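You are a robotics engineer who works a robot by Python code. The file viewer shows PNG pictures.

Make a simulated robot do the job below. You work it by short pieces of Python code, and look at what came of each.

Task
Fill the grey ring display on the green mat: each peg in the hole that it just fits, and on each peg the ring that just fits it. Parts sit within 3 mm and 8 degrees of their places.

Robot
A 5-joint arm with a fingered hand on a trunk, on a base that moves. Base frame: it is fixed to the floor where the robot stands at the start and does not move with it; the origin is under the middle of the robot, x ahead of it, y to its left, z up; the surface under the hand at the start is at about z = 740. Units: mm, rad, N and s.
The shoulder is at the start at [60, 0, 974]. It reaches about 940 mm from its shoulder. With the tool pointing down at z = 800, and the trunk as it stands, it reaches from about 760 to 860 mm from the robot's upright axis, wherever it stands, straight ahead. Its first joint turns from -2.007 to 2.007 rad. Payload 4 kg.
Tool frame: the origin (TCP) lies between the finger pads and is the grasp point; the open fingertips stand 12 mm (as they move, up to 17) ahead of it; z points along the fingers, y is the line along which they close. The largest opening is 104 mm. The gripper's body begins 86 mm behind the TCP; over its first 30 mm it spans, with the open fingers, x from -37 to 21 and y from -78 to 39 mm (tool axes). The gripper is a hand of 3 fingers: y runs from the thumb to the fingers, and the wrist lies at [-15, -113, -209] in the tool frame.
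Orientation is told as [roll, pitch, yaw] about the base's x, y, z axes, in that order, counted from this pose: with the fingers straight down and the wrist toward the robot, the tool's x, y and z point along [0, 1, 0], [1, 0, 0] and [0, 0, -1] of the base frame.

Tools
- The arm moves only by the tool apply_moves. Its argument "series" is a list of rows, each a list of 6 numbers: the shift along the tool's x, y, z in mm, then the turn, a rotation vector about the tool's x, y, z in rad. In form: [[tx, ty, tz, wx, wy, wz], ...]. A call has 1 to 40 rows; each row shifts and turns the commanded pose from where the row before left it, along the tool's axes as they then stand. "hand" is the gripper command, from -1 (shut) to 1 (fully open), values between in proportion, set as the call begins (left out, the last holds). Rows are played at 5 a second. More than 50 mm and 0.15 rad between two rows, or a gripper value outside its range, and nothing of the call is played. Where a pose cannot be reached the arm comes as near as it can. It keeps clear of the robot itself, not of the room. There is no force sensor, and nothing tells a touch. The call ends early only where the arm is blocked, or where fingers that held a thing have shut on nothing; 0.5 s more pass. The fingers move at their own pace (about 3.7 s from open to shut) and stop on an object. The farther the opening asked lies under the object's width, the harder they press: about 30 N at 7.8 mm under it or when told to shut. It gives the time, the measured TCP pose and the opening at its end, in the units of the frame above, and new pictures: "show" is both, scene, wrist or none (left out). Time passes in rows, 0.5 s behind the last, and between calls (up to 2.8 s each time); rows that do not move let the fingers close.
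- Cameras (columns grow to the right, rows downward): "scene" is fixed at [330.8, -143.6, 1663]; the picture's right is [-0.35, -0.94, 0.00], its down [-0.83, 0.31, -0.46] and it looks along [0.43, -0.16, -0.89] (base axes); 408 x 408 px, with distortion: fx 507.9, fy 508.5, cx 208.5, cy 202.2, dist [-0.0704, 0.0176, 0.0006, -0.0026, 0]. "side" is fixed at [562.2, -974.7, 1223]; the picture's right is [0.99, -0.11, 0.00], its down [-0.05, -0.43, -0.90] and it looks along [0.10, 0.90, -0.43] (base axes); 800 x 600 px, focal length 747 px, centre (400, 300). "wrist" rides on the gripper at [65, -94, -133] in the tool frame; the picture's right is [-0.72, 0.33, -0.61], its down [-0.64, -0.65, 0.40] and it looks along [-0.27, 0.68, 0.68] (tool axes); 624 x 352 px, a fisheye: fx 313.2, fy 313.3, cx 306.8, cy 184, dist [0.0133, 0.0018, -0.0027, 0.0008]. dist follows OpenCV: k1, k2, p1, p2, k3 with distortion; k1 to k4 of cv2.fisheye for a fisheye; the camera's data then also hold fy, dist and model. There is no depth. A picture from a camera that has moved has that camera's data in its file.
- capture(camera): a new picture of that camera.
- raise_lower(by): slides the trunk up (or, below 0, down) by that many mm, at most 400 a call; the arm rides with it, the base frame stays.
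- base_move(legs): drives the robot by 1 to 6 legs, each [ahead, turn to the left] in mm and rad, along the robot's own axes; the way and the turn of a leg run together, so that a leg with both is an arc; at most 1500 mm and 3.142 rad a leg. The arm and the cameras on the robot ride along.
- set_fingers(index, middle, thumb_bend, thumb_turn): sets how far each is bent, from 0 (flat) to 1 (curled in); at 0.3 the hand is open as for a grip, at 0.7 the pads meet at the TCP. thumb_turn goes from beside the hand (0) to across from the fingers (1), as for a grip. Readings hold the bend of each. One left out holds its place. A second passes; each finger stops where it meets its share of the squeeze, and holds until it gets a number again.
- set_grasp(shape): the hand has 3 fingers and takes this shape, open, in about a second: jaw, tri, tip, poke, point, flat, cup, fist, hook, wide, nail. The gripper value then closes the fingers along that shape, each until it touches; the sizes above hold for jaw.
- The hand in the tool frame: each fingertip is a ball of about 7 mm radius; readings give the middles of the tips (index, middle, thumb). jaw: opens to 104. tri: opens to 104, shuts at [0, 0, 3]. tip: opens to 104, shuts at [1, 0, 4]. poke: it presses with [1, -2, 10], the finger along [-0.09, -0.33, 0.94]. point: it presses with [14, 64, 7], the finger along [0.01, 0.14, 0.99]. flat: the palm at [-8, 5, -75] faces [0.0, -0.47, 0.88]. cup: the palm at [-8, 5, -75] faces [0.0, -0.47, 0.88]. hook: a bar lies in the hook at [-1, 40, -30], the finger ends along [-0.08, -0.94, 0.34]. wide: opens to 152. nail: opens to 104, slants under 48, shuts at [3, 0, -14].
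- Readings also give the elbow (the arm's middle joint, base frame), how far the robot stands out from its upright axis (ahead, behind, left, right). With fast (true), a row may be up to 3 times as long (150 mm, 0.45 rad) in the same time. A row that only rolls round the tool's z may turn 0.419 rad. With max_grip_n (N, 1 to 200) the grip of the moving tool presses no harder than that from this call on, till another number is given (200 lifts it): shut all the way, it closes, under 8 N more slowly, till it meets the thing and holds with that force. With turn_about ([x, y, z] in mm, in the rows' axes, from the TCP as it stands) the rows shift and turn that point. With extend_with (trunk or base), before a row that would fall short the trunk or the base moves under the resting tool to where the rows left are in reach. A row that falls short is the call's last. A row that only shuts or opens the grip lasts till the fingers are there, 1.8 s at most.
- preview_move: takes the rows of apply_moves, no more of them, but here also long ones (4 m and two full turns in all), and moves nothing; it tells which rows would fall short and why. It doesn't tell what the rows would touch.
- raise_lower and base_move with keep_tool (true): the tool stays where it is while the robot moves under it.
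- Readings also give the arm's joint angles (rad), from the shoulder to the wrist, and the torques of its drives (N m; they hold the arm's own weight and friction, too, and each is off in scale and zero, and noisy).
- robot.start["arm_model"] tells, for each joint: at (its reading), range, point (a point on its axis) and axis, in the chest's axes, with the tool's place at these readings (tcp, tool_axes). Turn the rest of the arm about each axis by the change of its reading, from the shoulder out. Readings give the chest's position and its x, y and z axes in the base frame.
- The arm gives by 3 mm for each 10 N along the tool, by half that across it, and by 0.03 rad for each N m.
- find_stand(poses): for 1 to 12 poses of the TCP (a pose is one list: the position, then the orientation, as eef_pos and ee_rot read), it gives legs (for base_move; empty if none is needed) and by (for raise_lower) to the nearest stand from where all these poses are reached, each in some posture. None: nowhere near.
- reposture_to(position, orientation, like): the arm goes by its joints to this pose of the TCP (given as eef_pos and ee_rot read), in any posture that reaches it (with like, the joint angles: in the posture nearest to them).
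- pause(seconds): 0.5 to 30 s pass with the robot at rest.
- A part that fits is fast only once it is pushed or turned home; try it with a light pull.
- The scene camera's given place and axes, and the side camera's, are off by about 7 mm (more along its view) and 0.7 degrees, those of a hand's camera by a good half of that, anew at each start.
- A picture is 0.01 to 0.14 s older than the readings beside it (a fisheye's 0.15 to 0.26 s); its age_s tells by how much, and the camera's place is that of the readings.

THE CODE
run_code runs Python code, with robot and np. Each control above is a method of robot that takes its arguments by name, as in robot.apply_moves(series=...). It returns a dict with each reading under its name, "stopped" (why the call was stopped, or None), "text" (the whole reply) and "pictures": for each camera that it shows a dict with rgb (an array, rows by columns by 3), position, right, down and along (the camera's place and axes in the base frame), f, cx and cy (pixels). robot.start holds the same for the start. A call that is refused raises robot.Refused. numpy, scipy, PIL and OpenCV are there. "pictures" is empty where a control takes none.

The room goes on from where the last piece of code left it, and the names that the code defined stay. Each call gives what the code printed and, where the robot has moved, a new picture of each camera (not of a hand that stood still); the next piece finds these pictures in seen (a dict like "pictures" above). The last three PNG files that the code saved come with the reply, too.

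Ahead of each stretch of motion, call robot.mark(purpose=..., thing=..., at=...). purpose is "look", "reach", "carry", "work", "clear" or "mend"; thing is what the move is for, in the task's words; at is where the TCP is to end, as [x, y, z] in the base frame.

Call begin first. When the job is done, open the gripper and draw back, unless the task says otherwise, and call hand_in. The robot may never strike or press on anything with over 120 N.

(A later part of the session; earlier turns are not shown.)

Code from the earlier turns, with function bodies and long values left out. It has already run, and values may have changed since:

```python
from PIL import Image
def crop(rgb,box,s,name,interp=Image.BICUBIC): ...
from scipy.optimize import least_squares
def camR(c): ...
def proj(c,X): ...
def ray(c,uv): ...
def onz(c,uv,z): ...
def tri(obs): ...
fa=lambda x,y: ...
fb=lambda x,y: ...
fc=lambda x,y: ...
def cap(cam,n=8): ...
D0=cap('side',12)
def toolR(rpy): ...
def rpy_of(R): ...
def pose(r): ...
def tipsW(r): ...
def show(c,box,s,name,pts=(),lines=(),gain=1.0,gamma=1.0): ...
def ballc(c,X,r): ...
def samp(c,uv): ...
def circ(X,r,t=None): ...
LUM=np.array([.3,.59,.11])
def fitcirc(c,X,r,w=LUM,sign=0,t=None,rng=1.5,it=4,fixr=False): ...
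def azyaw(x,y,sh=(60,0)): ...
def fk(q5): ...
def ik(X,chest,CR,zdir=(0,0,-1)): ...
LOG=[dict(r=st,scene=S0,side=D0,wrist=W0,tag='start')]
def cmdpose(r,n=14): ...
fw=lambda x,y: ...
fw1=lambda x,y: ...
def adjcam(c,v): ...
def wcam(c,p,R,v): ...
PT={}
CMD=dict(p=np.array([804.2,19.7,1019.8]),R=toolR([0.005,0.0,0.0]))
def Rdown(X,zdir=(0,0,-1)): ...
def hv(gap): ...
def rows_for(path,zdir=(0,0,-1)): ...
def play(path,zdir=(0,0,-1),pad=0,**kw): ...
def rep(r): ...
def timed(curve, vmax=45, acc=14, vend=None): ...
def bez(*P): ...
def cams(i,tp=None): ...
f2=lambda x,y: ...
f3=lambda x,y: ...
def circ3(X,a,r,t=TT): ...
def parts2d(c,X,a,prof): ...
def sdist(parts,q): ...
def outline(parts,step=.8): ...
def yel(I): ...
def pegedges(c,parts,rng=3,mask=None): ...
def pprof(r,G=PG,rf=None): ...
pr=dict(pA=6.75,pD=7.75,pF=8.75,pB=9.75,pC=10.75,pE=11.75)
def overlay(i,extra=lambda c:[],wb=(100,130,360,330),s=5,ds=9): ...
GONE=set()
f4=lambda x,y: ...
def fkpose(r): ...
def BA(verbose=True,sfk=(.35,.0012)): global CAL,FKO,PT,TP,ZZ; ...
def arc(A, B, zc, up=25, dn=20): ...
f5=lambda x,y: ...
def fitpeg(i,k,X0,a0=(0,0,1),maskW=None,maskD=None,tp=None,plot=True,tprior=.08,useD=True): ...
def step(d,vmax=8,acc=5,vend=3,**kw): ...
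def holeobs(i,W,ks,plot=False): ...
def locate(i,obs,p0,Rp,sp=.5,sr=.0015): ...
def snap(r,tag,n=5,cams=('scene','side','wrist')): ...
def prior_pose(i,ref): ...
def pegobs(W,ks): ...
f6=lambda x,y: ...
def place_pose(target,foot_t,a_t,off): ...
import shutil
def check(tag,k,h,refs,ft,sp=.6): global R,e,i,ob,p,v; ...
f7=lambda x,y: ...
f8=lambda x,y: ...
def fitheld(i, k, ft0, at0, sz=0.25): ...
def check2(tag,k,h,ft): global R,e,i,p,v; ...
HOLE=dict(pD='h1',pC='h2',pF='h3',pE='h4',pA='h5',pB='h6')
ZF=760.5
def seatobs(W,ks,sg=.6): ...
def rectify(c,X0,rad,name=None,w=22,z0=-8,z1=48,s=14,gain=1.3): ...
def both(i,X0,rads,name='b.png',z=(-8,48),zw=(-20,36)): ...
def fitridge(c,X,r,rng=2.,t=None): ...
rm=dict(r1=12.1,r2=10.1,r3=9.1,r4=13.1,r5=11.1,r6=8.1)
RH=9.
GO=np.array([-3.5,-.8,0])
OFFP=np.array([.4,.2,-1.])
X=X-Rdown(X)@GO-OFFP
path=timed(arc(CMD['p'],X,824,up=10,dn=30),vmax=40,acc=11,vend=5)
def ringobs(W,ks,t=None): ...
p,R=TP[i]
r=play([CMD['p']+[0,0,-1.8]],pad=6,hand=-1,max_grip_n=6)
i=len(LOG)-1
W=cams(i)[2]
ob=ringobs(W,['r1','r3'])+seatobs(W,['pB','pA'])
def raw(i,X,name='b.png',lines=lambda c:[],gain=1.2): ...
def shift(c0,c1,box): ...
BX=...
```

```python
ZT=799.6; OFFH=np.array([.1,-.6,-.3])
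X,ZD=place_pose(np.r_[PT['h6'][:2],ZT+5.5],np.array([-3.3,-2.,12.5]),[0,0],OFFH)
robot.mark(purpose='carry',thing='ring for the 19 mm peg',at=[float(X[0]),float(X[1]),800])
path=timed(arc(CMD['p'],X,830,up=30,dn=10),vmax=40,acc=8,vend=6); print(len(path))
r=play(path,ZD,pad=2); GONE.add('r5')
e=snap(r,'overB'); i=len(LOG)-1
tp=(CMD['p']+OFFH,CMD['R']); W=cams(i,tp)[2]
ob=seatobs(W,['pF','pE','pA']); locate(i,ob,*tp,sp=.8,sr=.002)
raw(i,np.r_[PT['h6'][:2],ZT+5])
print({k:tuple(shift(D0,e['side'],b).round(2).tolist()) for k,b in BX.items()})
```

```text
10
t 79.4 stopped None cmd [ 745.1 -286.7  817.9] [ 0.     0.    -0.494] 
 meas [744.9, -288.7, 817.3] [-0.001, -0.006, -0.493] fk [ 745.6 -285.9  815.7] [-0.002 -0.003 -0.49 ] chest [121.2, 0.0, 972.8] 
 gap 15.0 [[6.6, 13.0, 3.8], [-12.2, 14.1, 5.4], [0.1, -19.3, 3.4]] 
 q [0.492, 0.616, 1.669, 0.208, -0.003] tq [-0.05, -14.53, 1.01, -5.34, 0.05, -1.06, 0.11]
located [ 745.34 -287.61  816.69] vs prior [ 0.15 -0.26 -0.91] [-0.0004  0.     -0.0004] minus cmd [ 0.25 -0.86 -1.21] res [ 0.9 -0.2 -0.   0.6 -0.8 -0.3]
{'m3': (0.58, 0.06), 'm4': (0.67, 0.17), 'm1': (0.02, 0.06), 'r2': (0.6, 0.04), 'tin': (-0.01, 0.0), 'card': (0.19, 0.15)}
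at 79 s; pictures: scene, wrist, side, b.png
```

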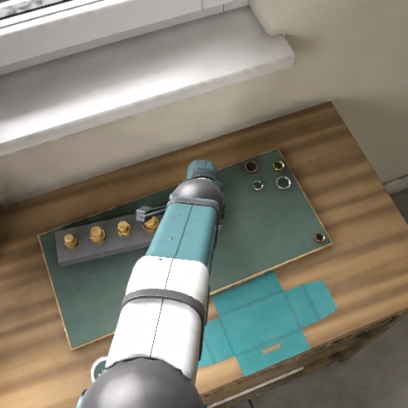

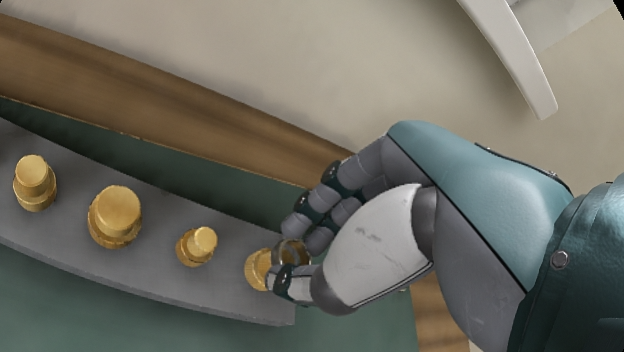

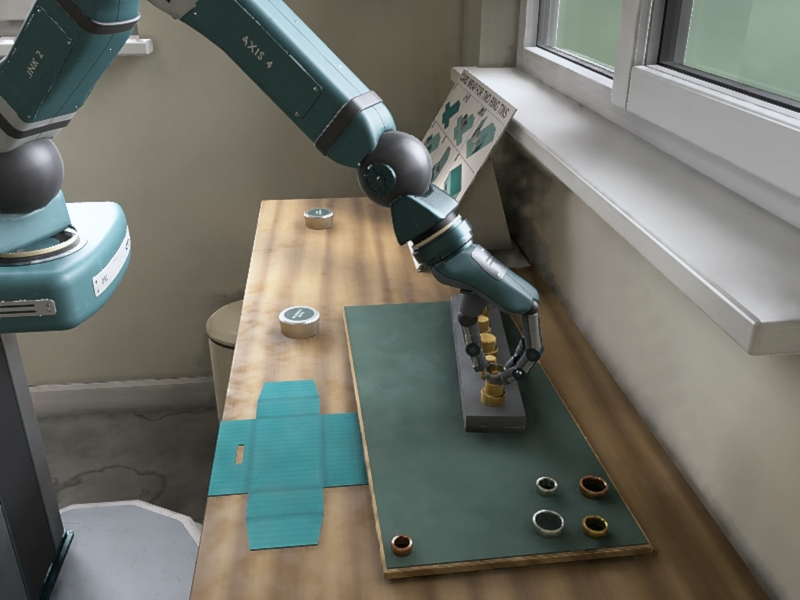

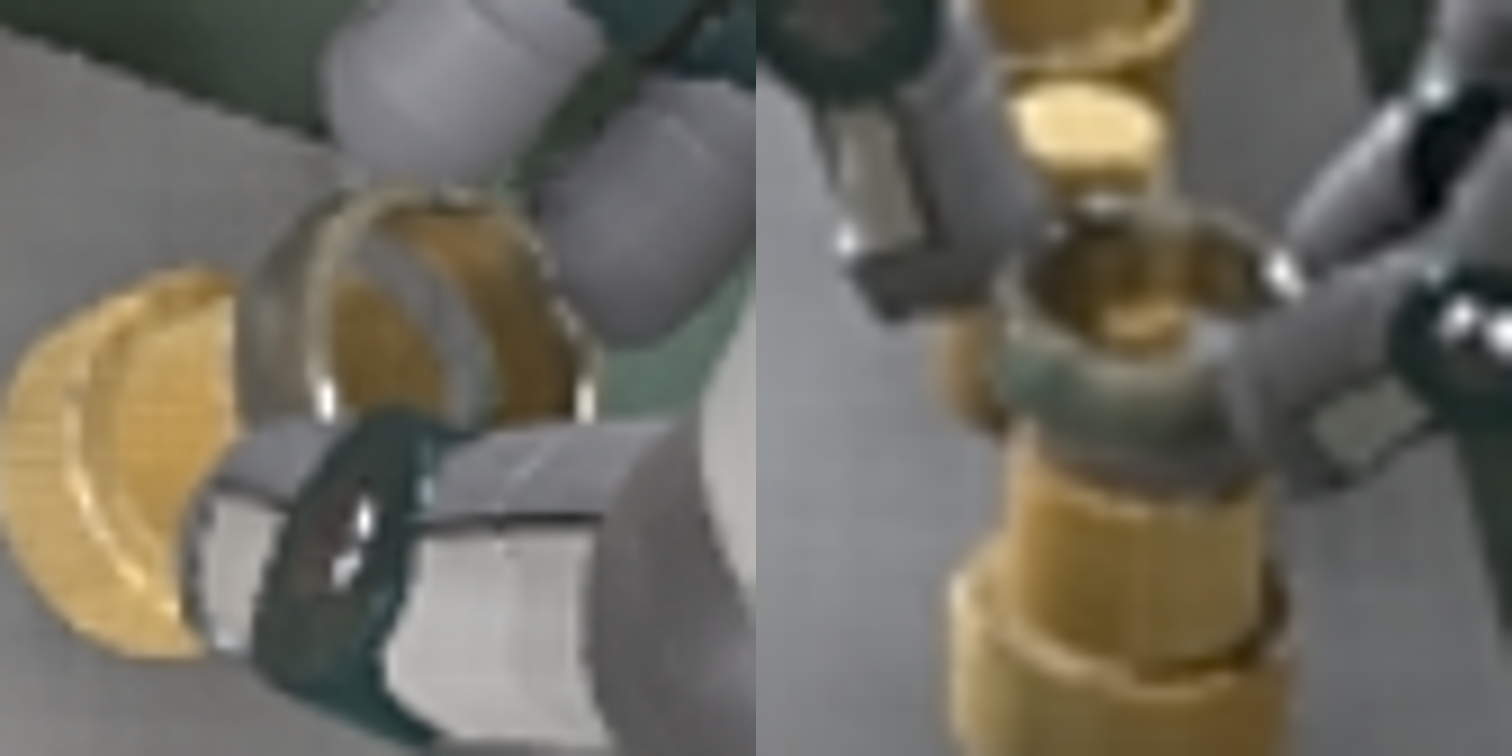

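```python
MS=0.
def matshift(dx):
    global MS
    for k in PT:
        if k[0] in 'hbrmt' and k!='tin': PT[k][0]+=(dx-MS)*(15-PT[k][1])/515
    MS=dx
matshift(.62)
tp=TP[i]; W=cams(i)[2]; ob=seatobs(W,['pF','pE','pA']); locate(i,ob,*tp,sp=.8,sr=.002)
def capsd(q,a,b):
    d=b-a; t=np.clip((q-a)@d/(d@d),0,1); return np.linalg.norm(q-a-t[:,None]*d,axis=1)
def hidden(c,i,q,m=1.):
    p,R=TP[i]; T=np.array(LOG[i]['r']['fingertips']); w=lambda x:p+R@x; out=np.zeros(len(q),bool)
    segs=[(T[2],T[2]+[0,-8,-20],8.5),(T[2]+[0,-8,-20],T[2]+[0,-12,-50],8.)] if c.get('model')=='fisheye' else [(T[1],T[1]+[0,15,-12],7.3)]
    for a,b,rad in segs:
        out|=capsd(q,proj(c,w(a))[0],proj(c,w(b))[0])<rad*c['f']/np.linalg.norm(w((a+b)/2)-c['position'])+m
    return out
def fitring(i,k,top0,lean0=(0,0),slean=.04,zt=None,plot=True,peg=None,ext=None):
    S,D,W,p,R=cams(i); u=np.r_[top0,lean0]; t=np.linspace(0,2*np.pi,72,endpoint=False)
    def cur(c,u,rad,dz,t):
        a=R@np.r_[u[3:],-1]; a/=np.linalg.norm(a); return proj(c,circ3(p+R@u[:3]-a*dz,a,rad,t))
    for rg in (3,2,1.5,1.5):
        M=[]
        for c,rad,dz,kind,sg in((W,rm[k],0,'ridge',.4),(D,rm[k],0,'ridge',.5),(W,rm[k]+.95,RH-1.,'edge',.5)):
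            q=cur(c,u,rad,dz,t); tg=cur(c,u,rad,dz,t+1e-3)-q; n=np.c_[tg[:,1],-tg[:,0]]; n/=np.linalg.norm(n,axis=1)[:,None]
            rg_=rg if c is W else min(rg,1.7)
            s=np.arange(-rg_,rg_+.01,.05); G=q[:,None]+n[:,None]*s[None,:,None]
            if kind=='ridge':
                h=1.7 if c is W else 1.2
                I=samp(c,G)@LUM; I=I-.5*(samp(c,G+n[:,None]*h)@LUM+samp(c,G-n[:,None]*h)@LUM); ok=I.max(1)>4
            else:
                I=np.linalg.norm(np.gradient(samp(c,G),axis=1),axis=-1); dn=q.mean(0)-cur(c,u,rad,0,t).mean(0); dn/=np.linalg.norm(dn)
                o_=q-q.mean(0); ok=(o_@dn/np.linalg.norm(o_,axis=1)>.35)&(I.max(1)>.3)
            j=I.argmax(1); e=q+n*s[j][:,None]; ok&=(j>0)&(j<len(s)-1)&~hidden(c,i,e)
            M.append((c,rad,dz,t[ok],e[ok],n[ok],sg))
        u0=u.copy()
        f=lambda d:np.concatenate([np.sum((cur(c,u0+d,rad,dz,tt)-e)*n,1)/sg for c,rad,dz,tt,e,n,sg in M if len(tt)]+[((u0+d)[3:]-lean0)/slean*2]+([[((u0+d)[2]-zt)/.2]*4] if zt is not None else []))
        o=least_squares(f,np.zeros(5),loss='cauchy',f_scale=1.5,x_scale=[1,1,1,.05,.05]); u=u0+o.x
    a=R@np.r_[u[3:],-1]; a/=np.linalg.norm(a); top=p+R@u[:3]; bot=top-a*RH
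    print(k,'top in tool',u[:3].round(2),'lean',u[3:].round(3),'world axis',a.round(3),'bottom',bot.round(2),'sd',(2*np.sqrt(np.diag(np.linalg.inv(o.jac.T@o.jac)))).round(3),[len(m[3]) for m in M])
    if plot:
        ims=[]; tt=np.linspace(0,2*np.pi,49)
        for c,hw,s in((W,42,9),(D,27,14)):
            uu=proj(c,bot)[0].astype(int); L=[cur(c,u,rm[k],0,tt),cur(c,u,rm[k]+.95,RH-1.,tt)]
            if peg is not None: L+=[proj(c,circ(np.r_[peg[:2],ZF+38.5],rm[k]-1.35)),proj(c,circ(np.r_[peg[:2],ZF+13.7],rm[k]+2.25))]
            ims.append(show(c,(uu[0]-hw,uu[1]-hw,uu[0]+hw,uu[1]+hw),s,None,np.concatenate([m[4] for m in M if m[0] is c]+([ext] if ext is not None and c is W else [])),L,gamma=.8,gain=1.2))
        Image.fromarray(np.concatenate(ims,1)).save('a.png')
    return u,bot,a
def pegunder(i,k,rk,u):
    S,D,W,p,R=cams(i); v=np.r_[PT[HOLE[k]][:2],ZF]; prof=pprof(pr[k])[1:]
    ring=parts2d(W,p+R@u[:3],-R@np.r_[u[3:],-1],[(rm[rk]+1,0,RH)])
    for rg in (2.5,1.5,1.5):
        E=pegedges(W,parts2d(W,v,[0,0,1],prof),rg); E=E[~hidden(W,i,E,2)&(sdist(ring,E)>2)]
        o=least_squares(lambda d:sdist(parts2d(W,v+np.r_[d,0],[0,0,1],prof),E)/.35,np.zeros(2),loss='cauchy',f_scale=1.5); v[:2]+=o.x
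    print(k,'at',v.round(2),'minus hole',(v-PT[HOLE[k]])[:2].round(2),len(E)); return v,E
u,bot,a=fitring(i,'r5',[-3.3,-2,3],plot=False)
vp,E=pegunder(i,'pB','r5',u)
u,bot,a=fitring(i,'r5',u[:3],peg=vp,ext=E[::2]); print('peg-ring',(np.r_[vp[:2],ZT]-bot).round(2))
both(i,np.r_[vp[:2],ZT],[9.75,12.1],z=(-30,26),zw=(-30,26))
```

```text
located [ 745.63 -287.63  816.25] vs prior [ 0.3  -0.02 -0.44] [-0.0002 -0.     -0.0003] minus cmd [ 0.55 -0.88 -1.65] res [ 0.5 -0.2  0.   0.6 -0.5 -0.4]
r5 top in tool [-3.16 -2.38  3.33] lean [-0.049  0.003] world axis [-0.02  -0.044  0.999] bottom [ 742.22 -288.89  803.93] sd [0.145 0.232 0.239 0.02  0.023] [40, 59, 12]
pB at [ 741.79 -289.57  760.5 ] minus hole [-0.44 -0.27] 91
r5 top in tool [-3.16 -2.38  3.33] lean [-0.049  0.003] world axis [-0.021 -0.044  0.999] bottom [ 742.22 -288.89  803.93] sd [0.145 0.231 0.239 0.02  0.023] [40, 59, 12]
peg-ring [-0.43 -0.68 -4.33]
at 79 s; pictures: a.png, b.png
```

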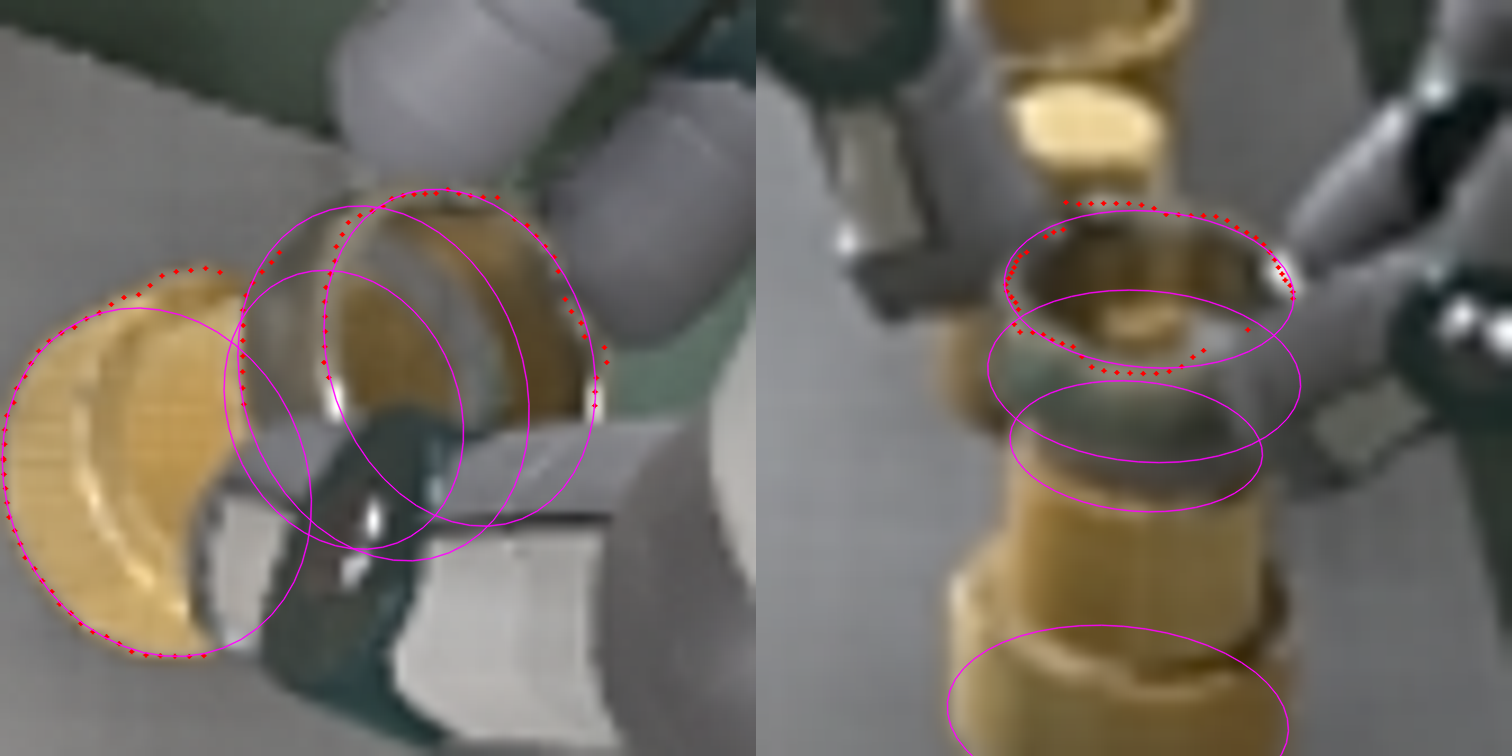

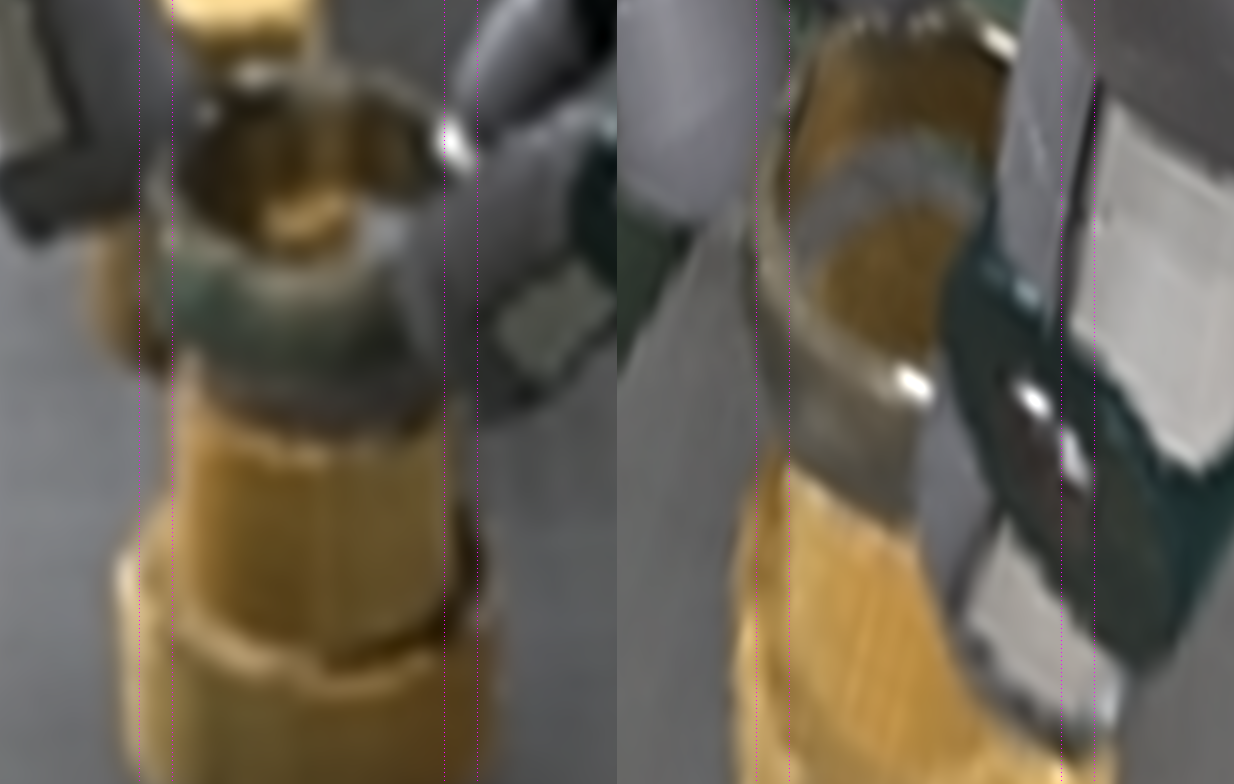

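```python
u5,bot5=u.copy(),bot.copy()
j=[n for n,e in enumerate(LOG) if e['tag']=='atr5'][0]
fitring(j,'r5',[-3,-1.2,4.3]); shutil.copy('a.png','b.png')
fitring(j+1,'r5',[-3,-2,3.3]);
```

```text
r5 top in tool [-3.46 -1.01  4.46] lean [-0.008 -0.011] world axis [-0.015  0.002  1.   ] bottom [ 674.67 -384.81  751.53] sd [0.106 0.119 0.14  0.017 0.016] [72, 72, 16]
r5 top in tool [-2.96 -3.18  3.09] lean [0.004 0.038] world axis [ 0.031 -0.021  0.999] bottom [ 672.26 -381.98  752.08] sd [0.155 0.286 0.24  0.022 0.034] [44, 57, 11]
at 79 s; pictures: b.png, a.png
```

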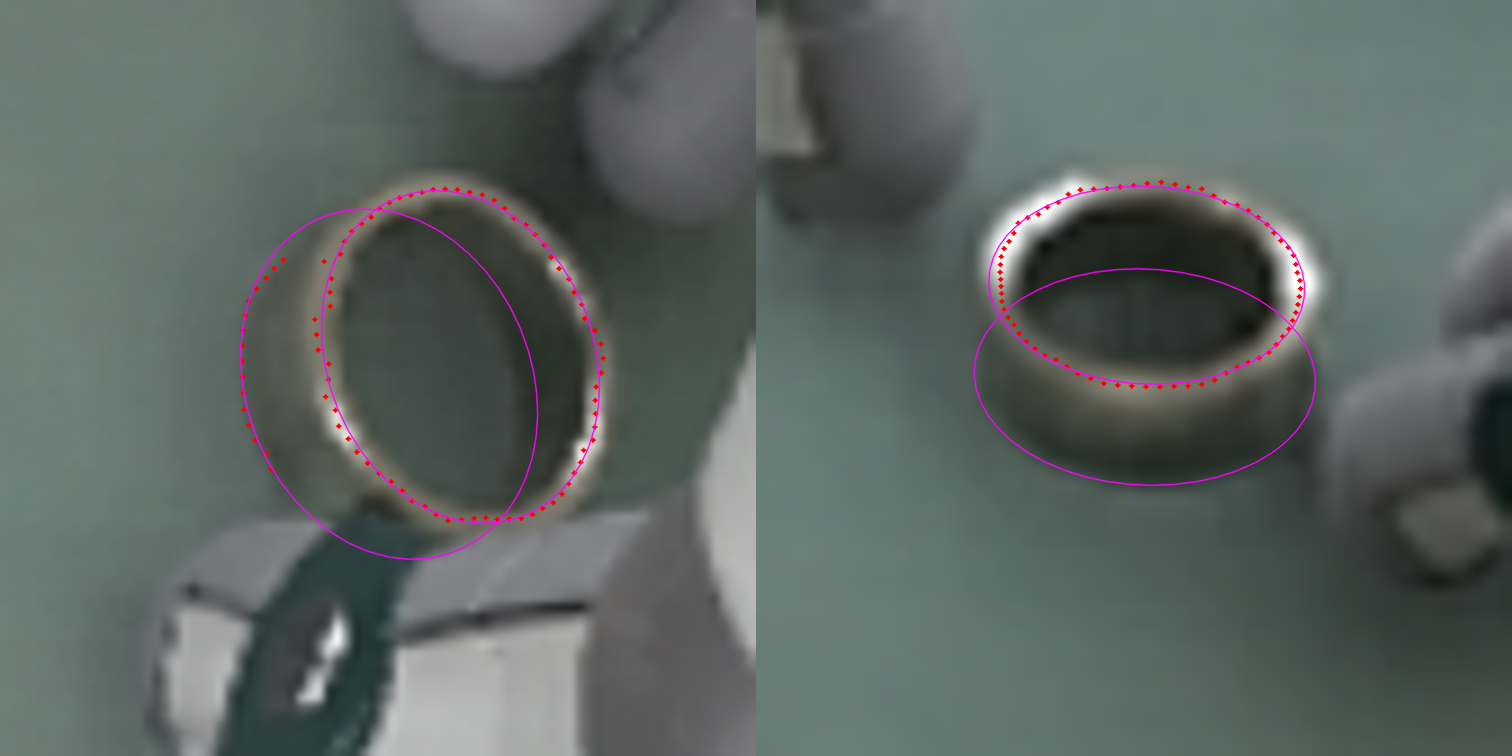

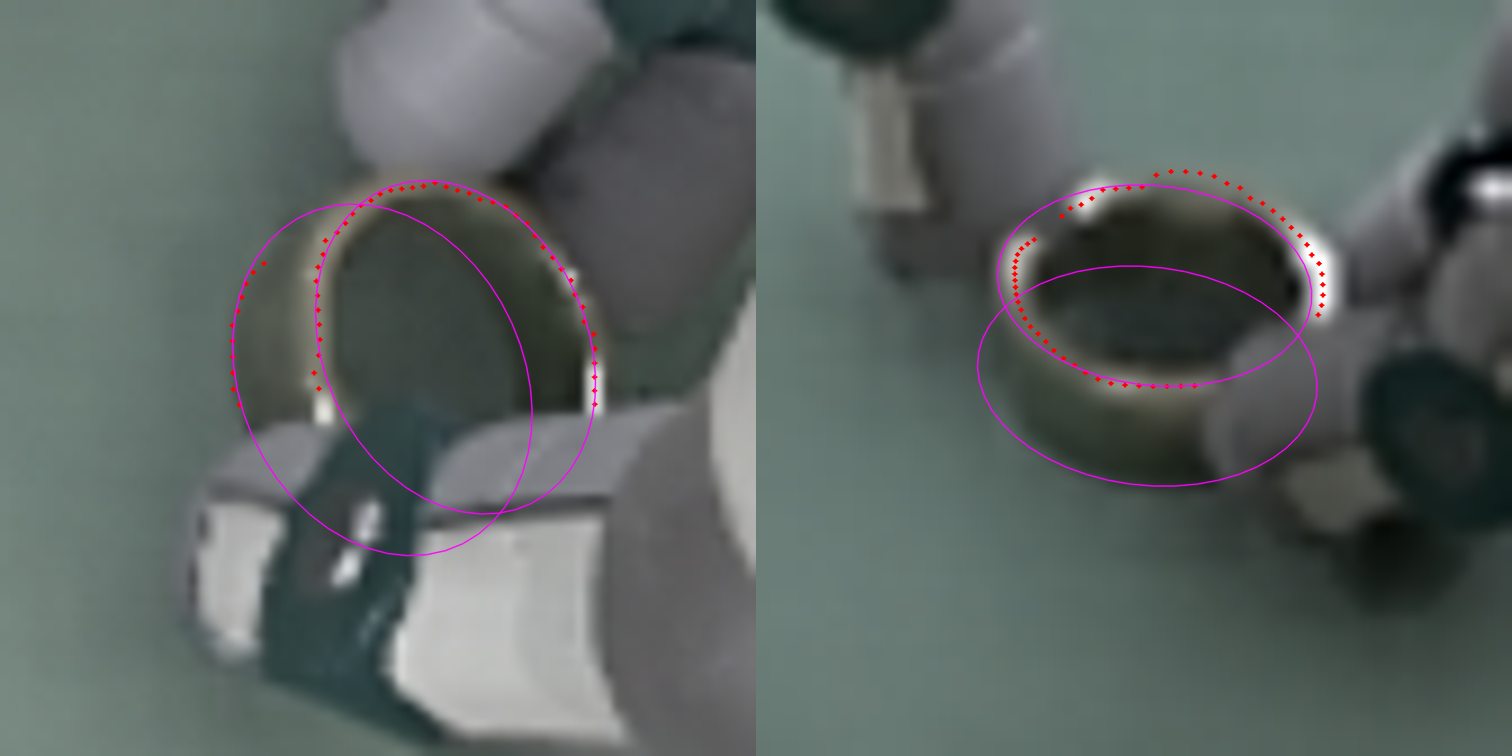

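```python
def rcheck(tag,rk,k,refs,u0):
    global i,e,u,bot,a,ob
    e=snap(r,tag,cams=('side','wrist')); i=len(LOG)-1
    tp=prior_pose(i,i-1); TP[i]=tp
    if refs: ob=seatobs(cams(i)[2],refs); locate(i,ob,*tp,sp=.6,sr=.0015)
    u,bot,a=fitring(i,rk,u0[:3],u0[3:],peg=vp); print('peg-ring',(np.r_[vp[:2],ZT]-bot).round(2)); raw(i,bot)
r=step([-.35,-.5,-7.5],vmax=3,acc=2.5,vend=2.5,zdir=ZD,pad=2)
rcheck('onB','r5','pB',['pF','pE','pA'],u5)
```

```text
t 80.8 stopped None cmd [ 744.7 -287.2  810.4] [ 0.     0.    -0.495] 
 meas [746.2, -288.8, 809.6] [-0.003, -0.006, -0.493] fk [ 745.2 -287.3  809.3] [-0.003 -0.005 -0.49 ] chest [121.2, 0.0, 972.8] 
 gap 13.8 [[6.6, 13.0, 3.8], [-11.1, 12.5, 3.6], [1.0, -20.2, 3.5]] 
 q [0.494, 0.627, 1.672, 0.192, -0.005] tq [-0.12, -13.37, 0.84, -4.81, 0.05, -0.65, 0.05]
located [ 745.07 -288.32  808.77] vs prior [-0.22 -0.2   0.02] [-0.      0.      0.0002] minus cmd [ 0.34 -1.08 -1.63] res [-0.1 -0.2  0.   0.6  0.2 -0.2]
r5 top in tool [-3.36 -3.24  2.7 ] lean [-0.088 -0.029] world axis [-0.067 -0.063  0.996] bottom [ 741.22 -289.17  797.11] sd [0.136 0.218 0.189 0.021 0.029] [38, 55, 11]
peg-ring [ 0.56 -0.4   2.49]
at 81 s; pictures: scene, wrist, side, a.png, b.png
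```

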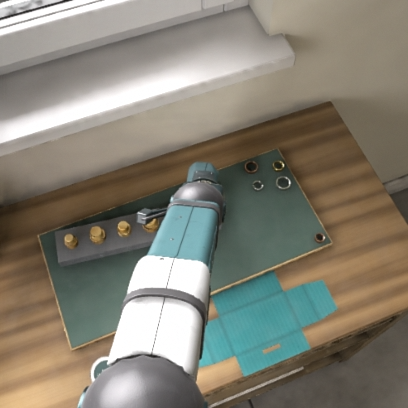

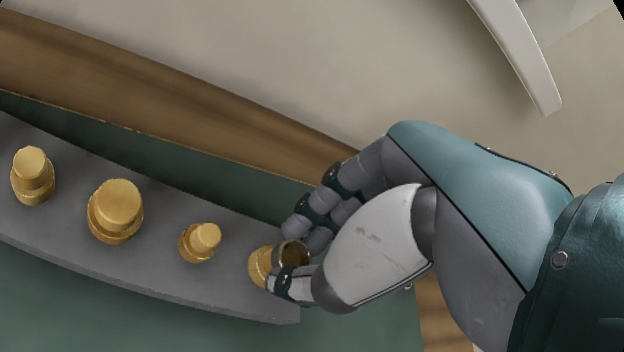

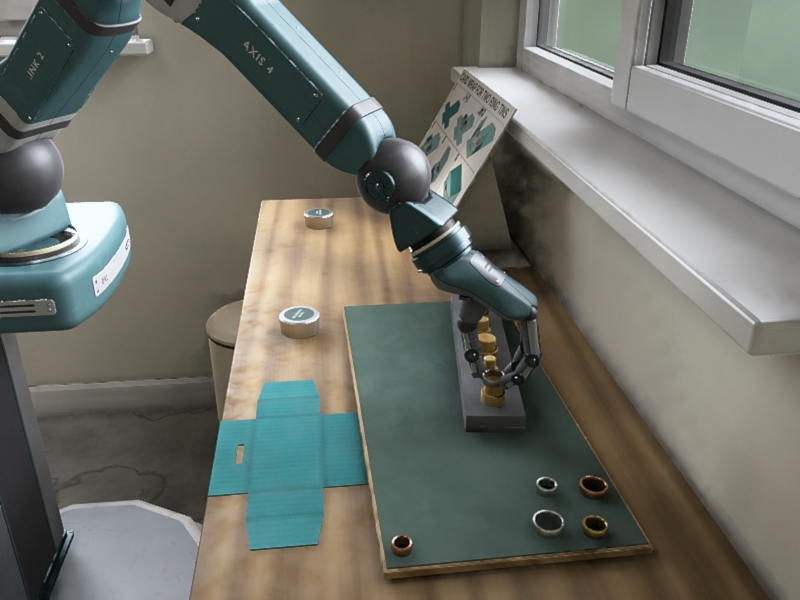

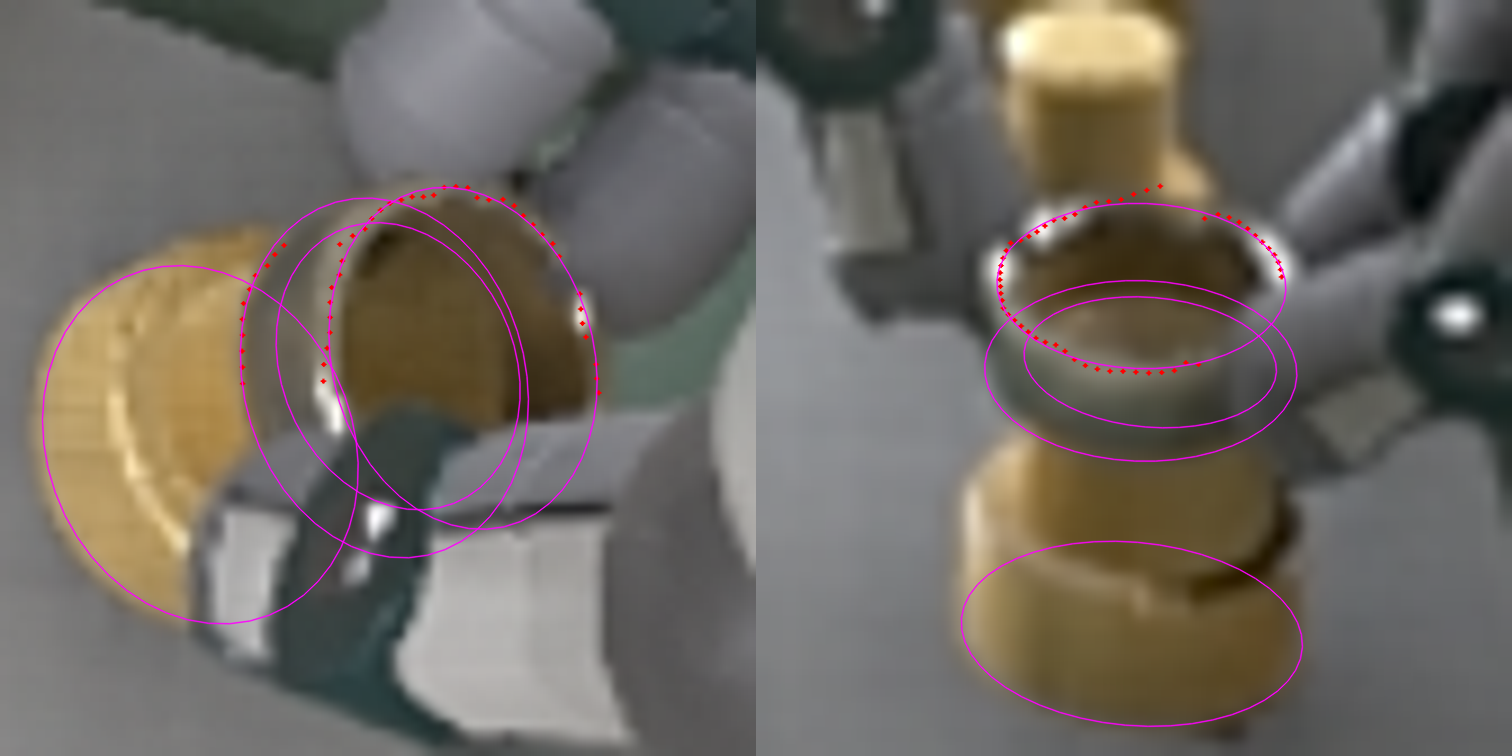

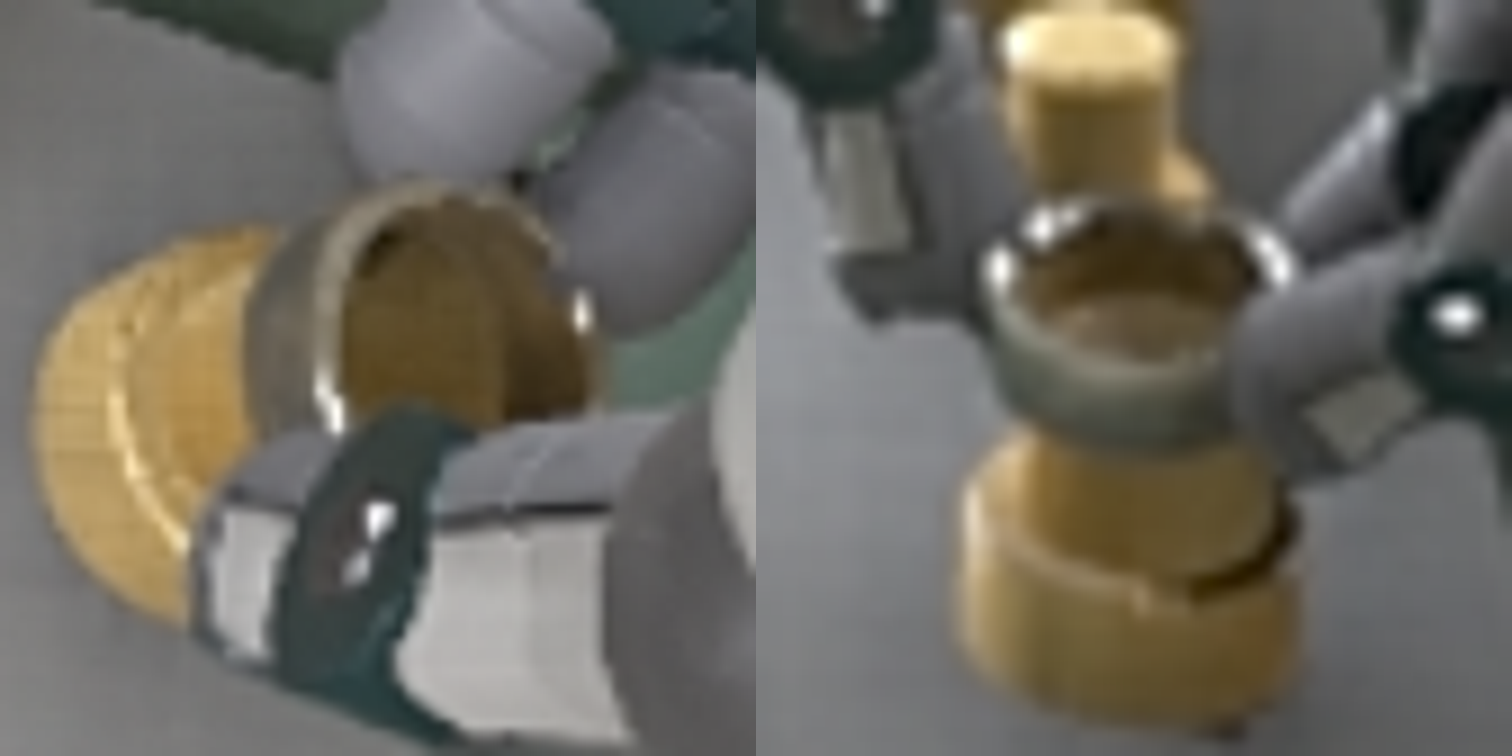

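```python
A=CMD['p']
r=play([A+[.6,-.1,0],A+[.8,-.15,-.8],A+[.8,-.15,-1.8]],ZD,pad=2)
rcheck('onB2','r5','pB',['pF','pE','pA'],u5)
print({k:tuple(shift(D0,e['side'],b).round(2).tolist()) for k,b in BX.items()})
print({k:tuple(shift(D0,LOG[-2]['side'],b).round(2).tolist()) for k,b in BX.items()})
```

```text
t 81.8 stopped None cmd [ 745.5 -287.4  808.6] [ 0.     0.    -0.494] 
 meas [744.6, -288.8, 807.9] [-0.003, -0.006, -0.493] fk [ 745.6 -287.5  807.4] [-0.003 -0.003 -0.49 ] chest [121.2, 0.0, 972.8] 
 gap 14.4 [[6.6, 13.0, 3.8], [-11.1, 12.5, 3.6], [1.0, -20.2, 3.5]] 
 q [0.494, 0.632, 1.669, 0.192, -0.005] tq [-0.31, -14.56, 0.89, -5.31, 0.12, -1.12, 0.12]
located [ 745.98 -288.53  807.15] vs prior [ 0.11 -0.06  0.18] [ 0.0002 -0.     -0.0002] minus cmd [ 0.45 -1.13 -1.45] res [-0.  -0.5 -0.   0.4  0.2 -0.1]
r5 top in tool [-3.01 -3.18  3.11] lean [-0.085 -0.023] world axis [-0.06  -0.063  0.996] bottom [ 742.3  -289.1   795.08] sd [0.137 0.239 0.209 0.023 0.028] [37, 54, 12]
peg-ring [-0.51 -0.47  4.52]
{'m3': (0.55, 0.07), 'm4': (0.59, 0.15), 'm1': (0.02, 0.05), 'r2': (0.53, 0.05), 'tin': (-0.01, -0.0), 'card': (0.15, 0.15)}
{'m3': (0.56, 0.07), 'm4': (0.66, 0.17), 'm1': (0.02, 0.07), 'r2': (0.6, 0.05), 'tin': (-0.0, 0.0), 'card': (0.17, 0.15)}
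at 82 s; pictures: scene, wrist, side, a.png, b.png
```

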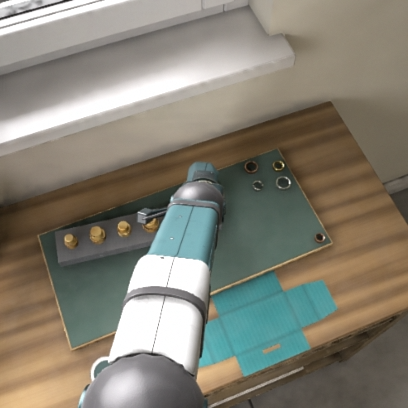

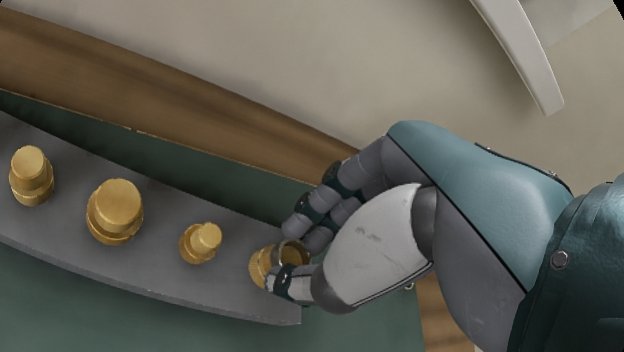

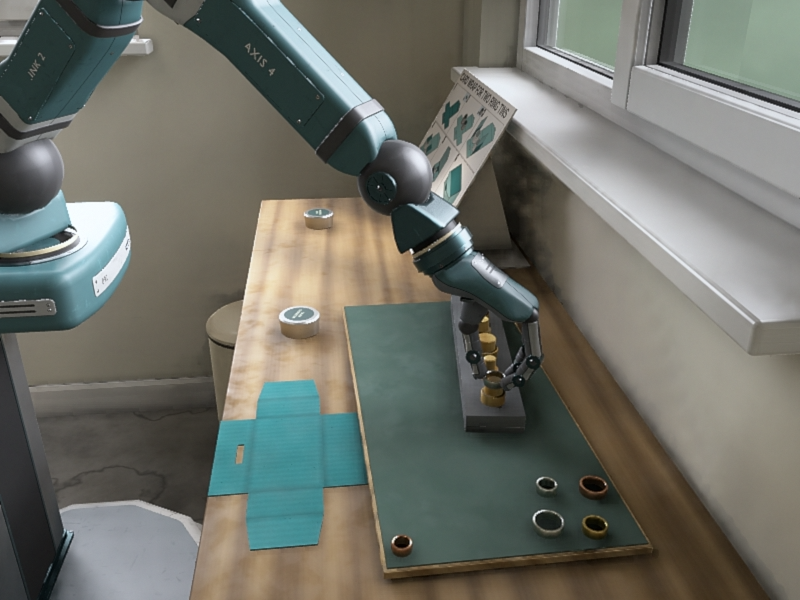

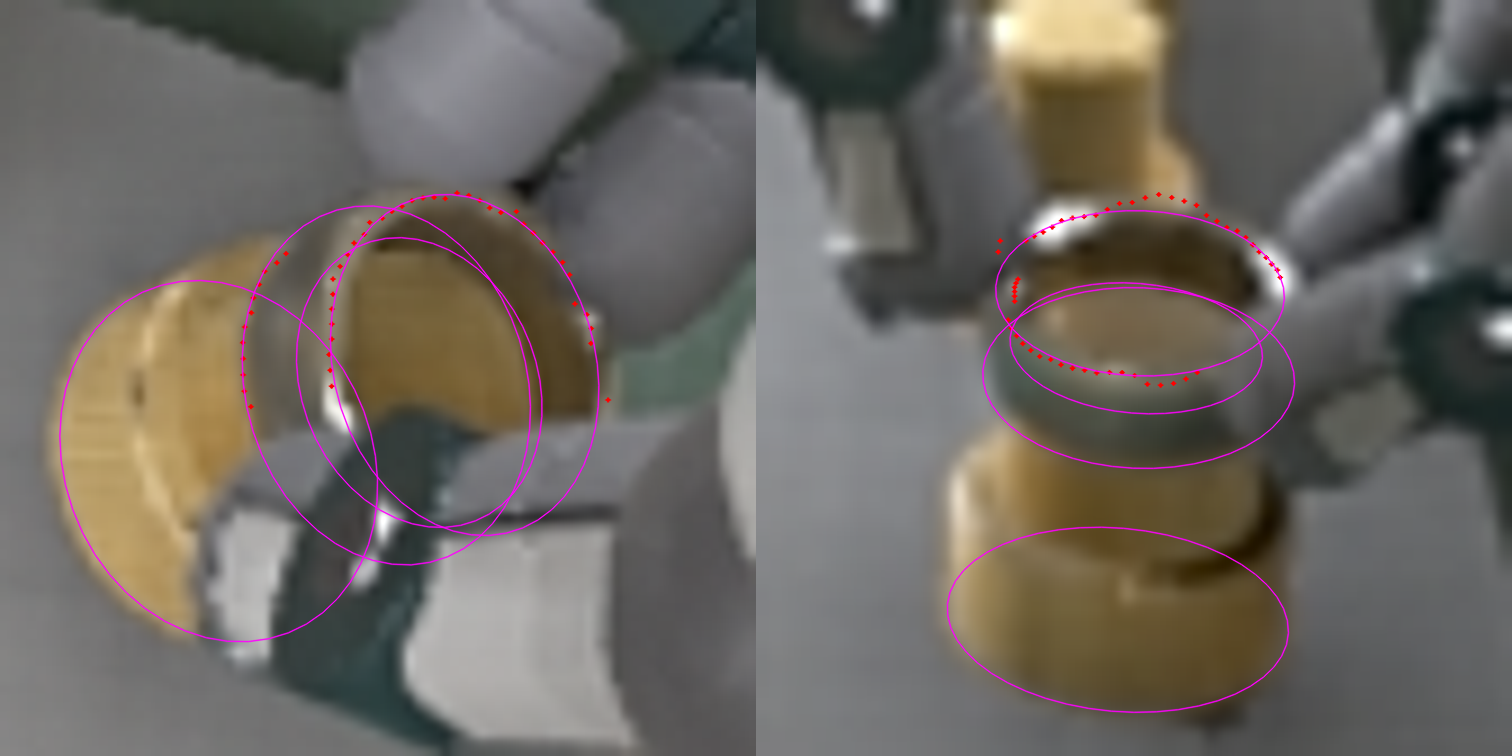

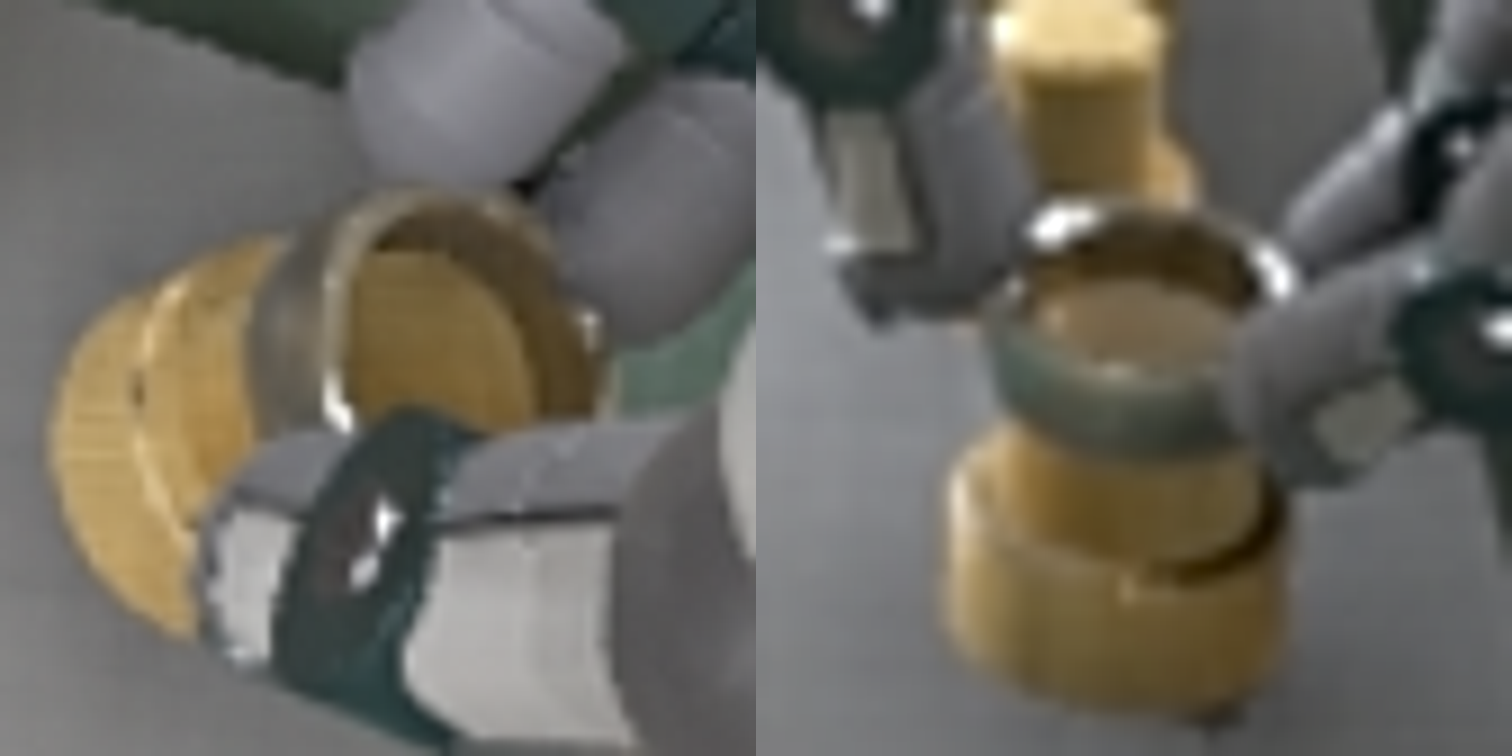

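```python
r=step([-.25,-.1,-8.3],vmax=3,acc=2.5,vend=2.5,zdir=ZD)
robot.mark(purpose='clear',thing='ring for the 19 mm peg',at=[float(CMD['p'][0]),float(CMD['p'][1]),824])
r=robot.apply_moves(series=[[0.]*6],hand=hv(36)); rep(r)
rcheck('relB','r5','pB',['pF','pE','pA'],np.r_[u[:3]+[0,0,1],0,0])
```

```text
t 82.8 stopped None cmd [ 745.3 -287.5  800.3] [ 0.     0.    -0.495] 
 meas [744.6, -288.0, 801.9] [-0.003, -0.006, -0.493] fk [ 745.4 -287.3  801. ] [-0.003 -0.005 -0.49 ] chest [121.2, 0.0, 972.8] 
 gap 14.1 [[6.6, 13.0, 3.8], [-11.1, 12.5, 3.6], [1.0, -20.2, 3.5]] 
 q [0.494, 0.642, 1.674, 0.175, -0.005] tq [0.15, -14.92, 0.79, -5.17, 0.12, -1.19, 0.09]
t 84.1 stopped None cmd [ 745.3 -287.5  800.3] [ 0.     0.    -0.495] 
 meas [744.7, -288.1, 802.0] [-0.003, -0.006, -0.493] fk [ 745.4 -287.3  801. ] [-0.003 -0.005 -0.49 ] chest [121.2, 0.0, 972.8] 
 gap 35.6 [[7.3, 24.4, 4.5], [-10.6, 24.8, 3.5], [-0.1, -27.1, 3.3]] 
 q [0.494, 0.642, 1.674, 0.175, -0.005] tq [0.09, -14.43, 0.73, -5.14, 0.1, -1.02, 0.1]
located [ 745.63 -288.22  799.25] vs prior [-0.1   0.41  0.4 ] [ 0.0003 -0.      0.0001] minus cmd [ 0.35 -0.72 -1.05] res [-0.6 -0.5 -0.1  0.5  0.4 -0.1]
r5 top in tool [-2.62 -4.52  3.53] lean [-0.121 -0.192] world axis [-0.221 -0.015  0.975] bottom [ 742.39 -288.25  786.94] sd [0.169 0.192 0.201 0.025 0.027] [54, 58, 13]
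peg-ring [-0.61 -1.32 12.66]
at 84 s; pictures: scene, wrist, side, a.png, b.png
```

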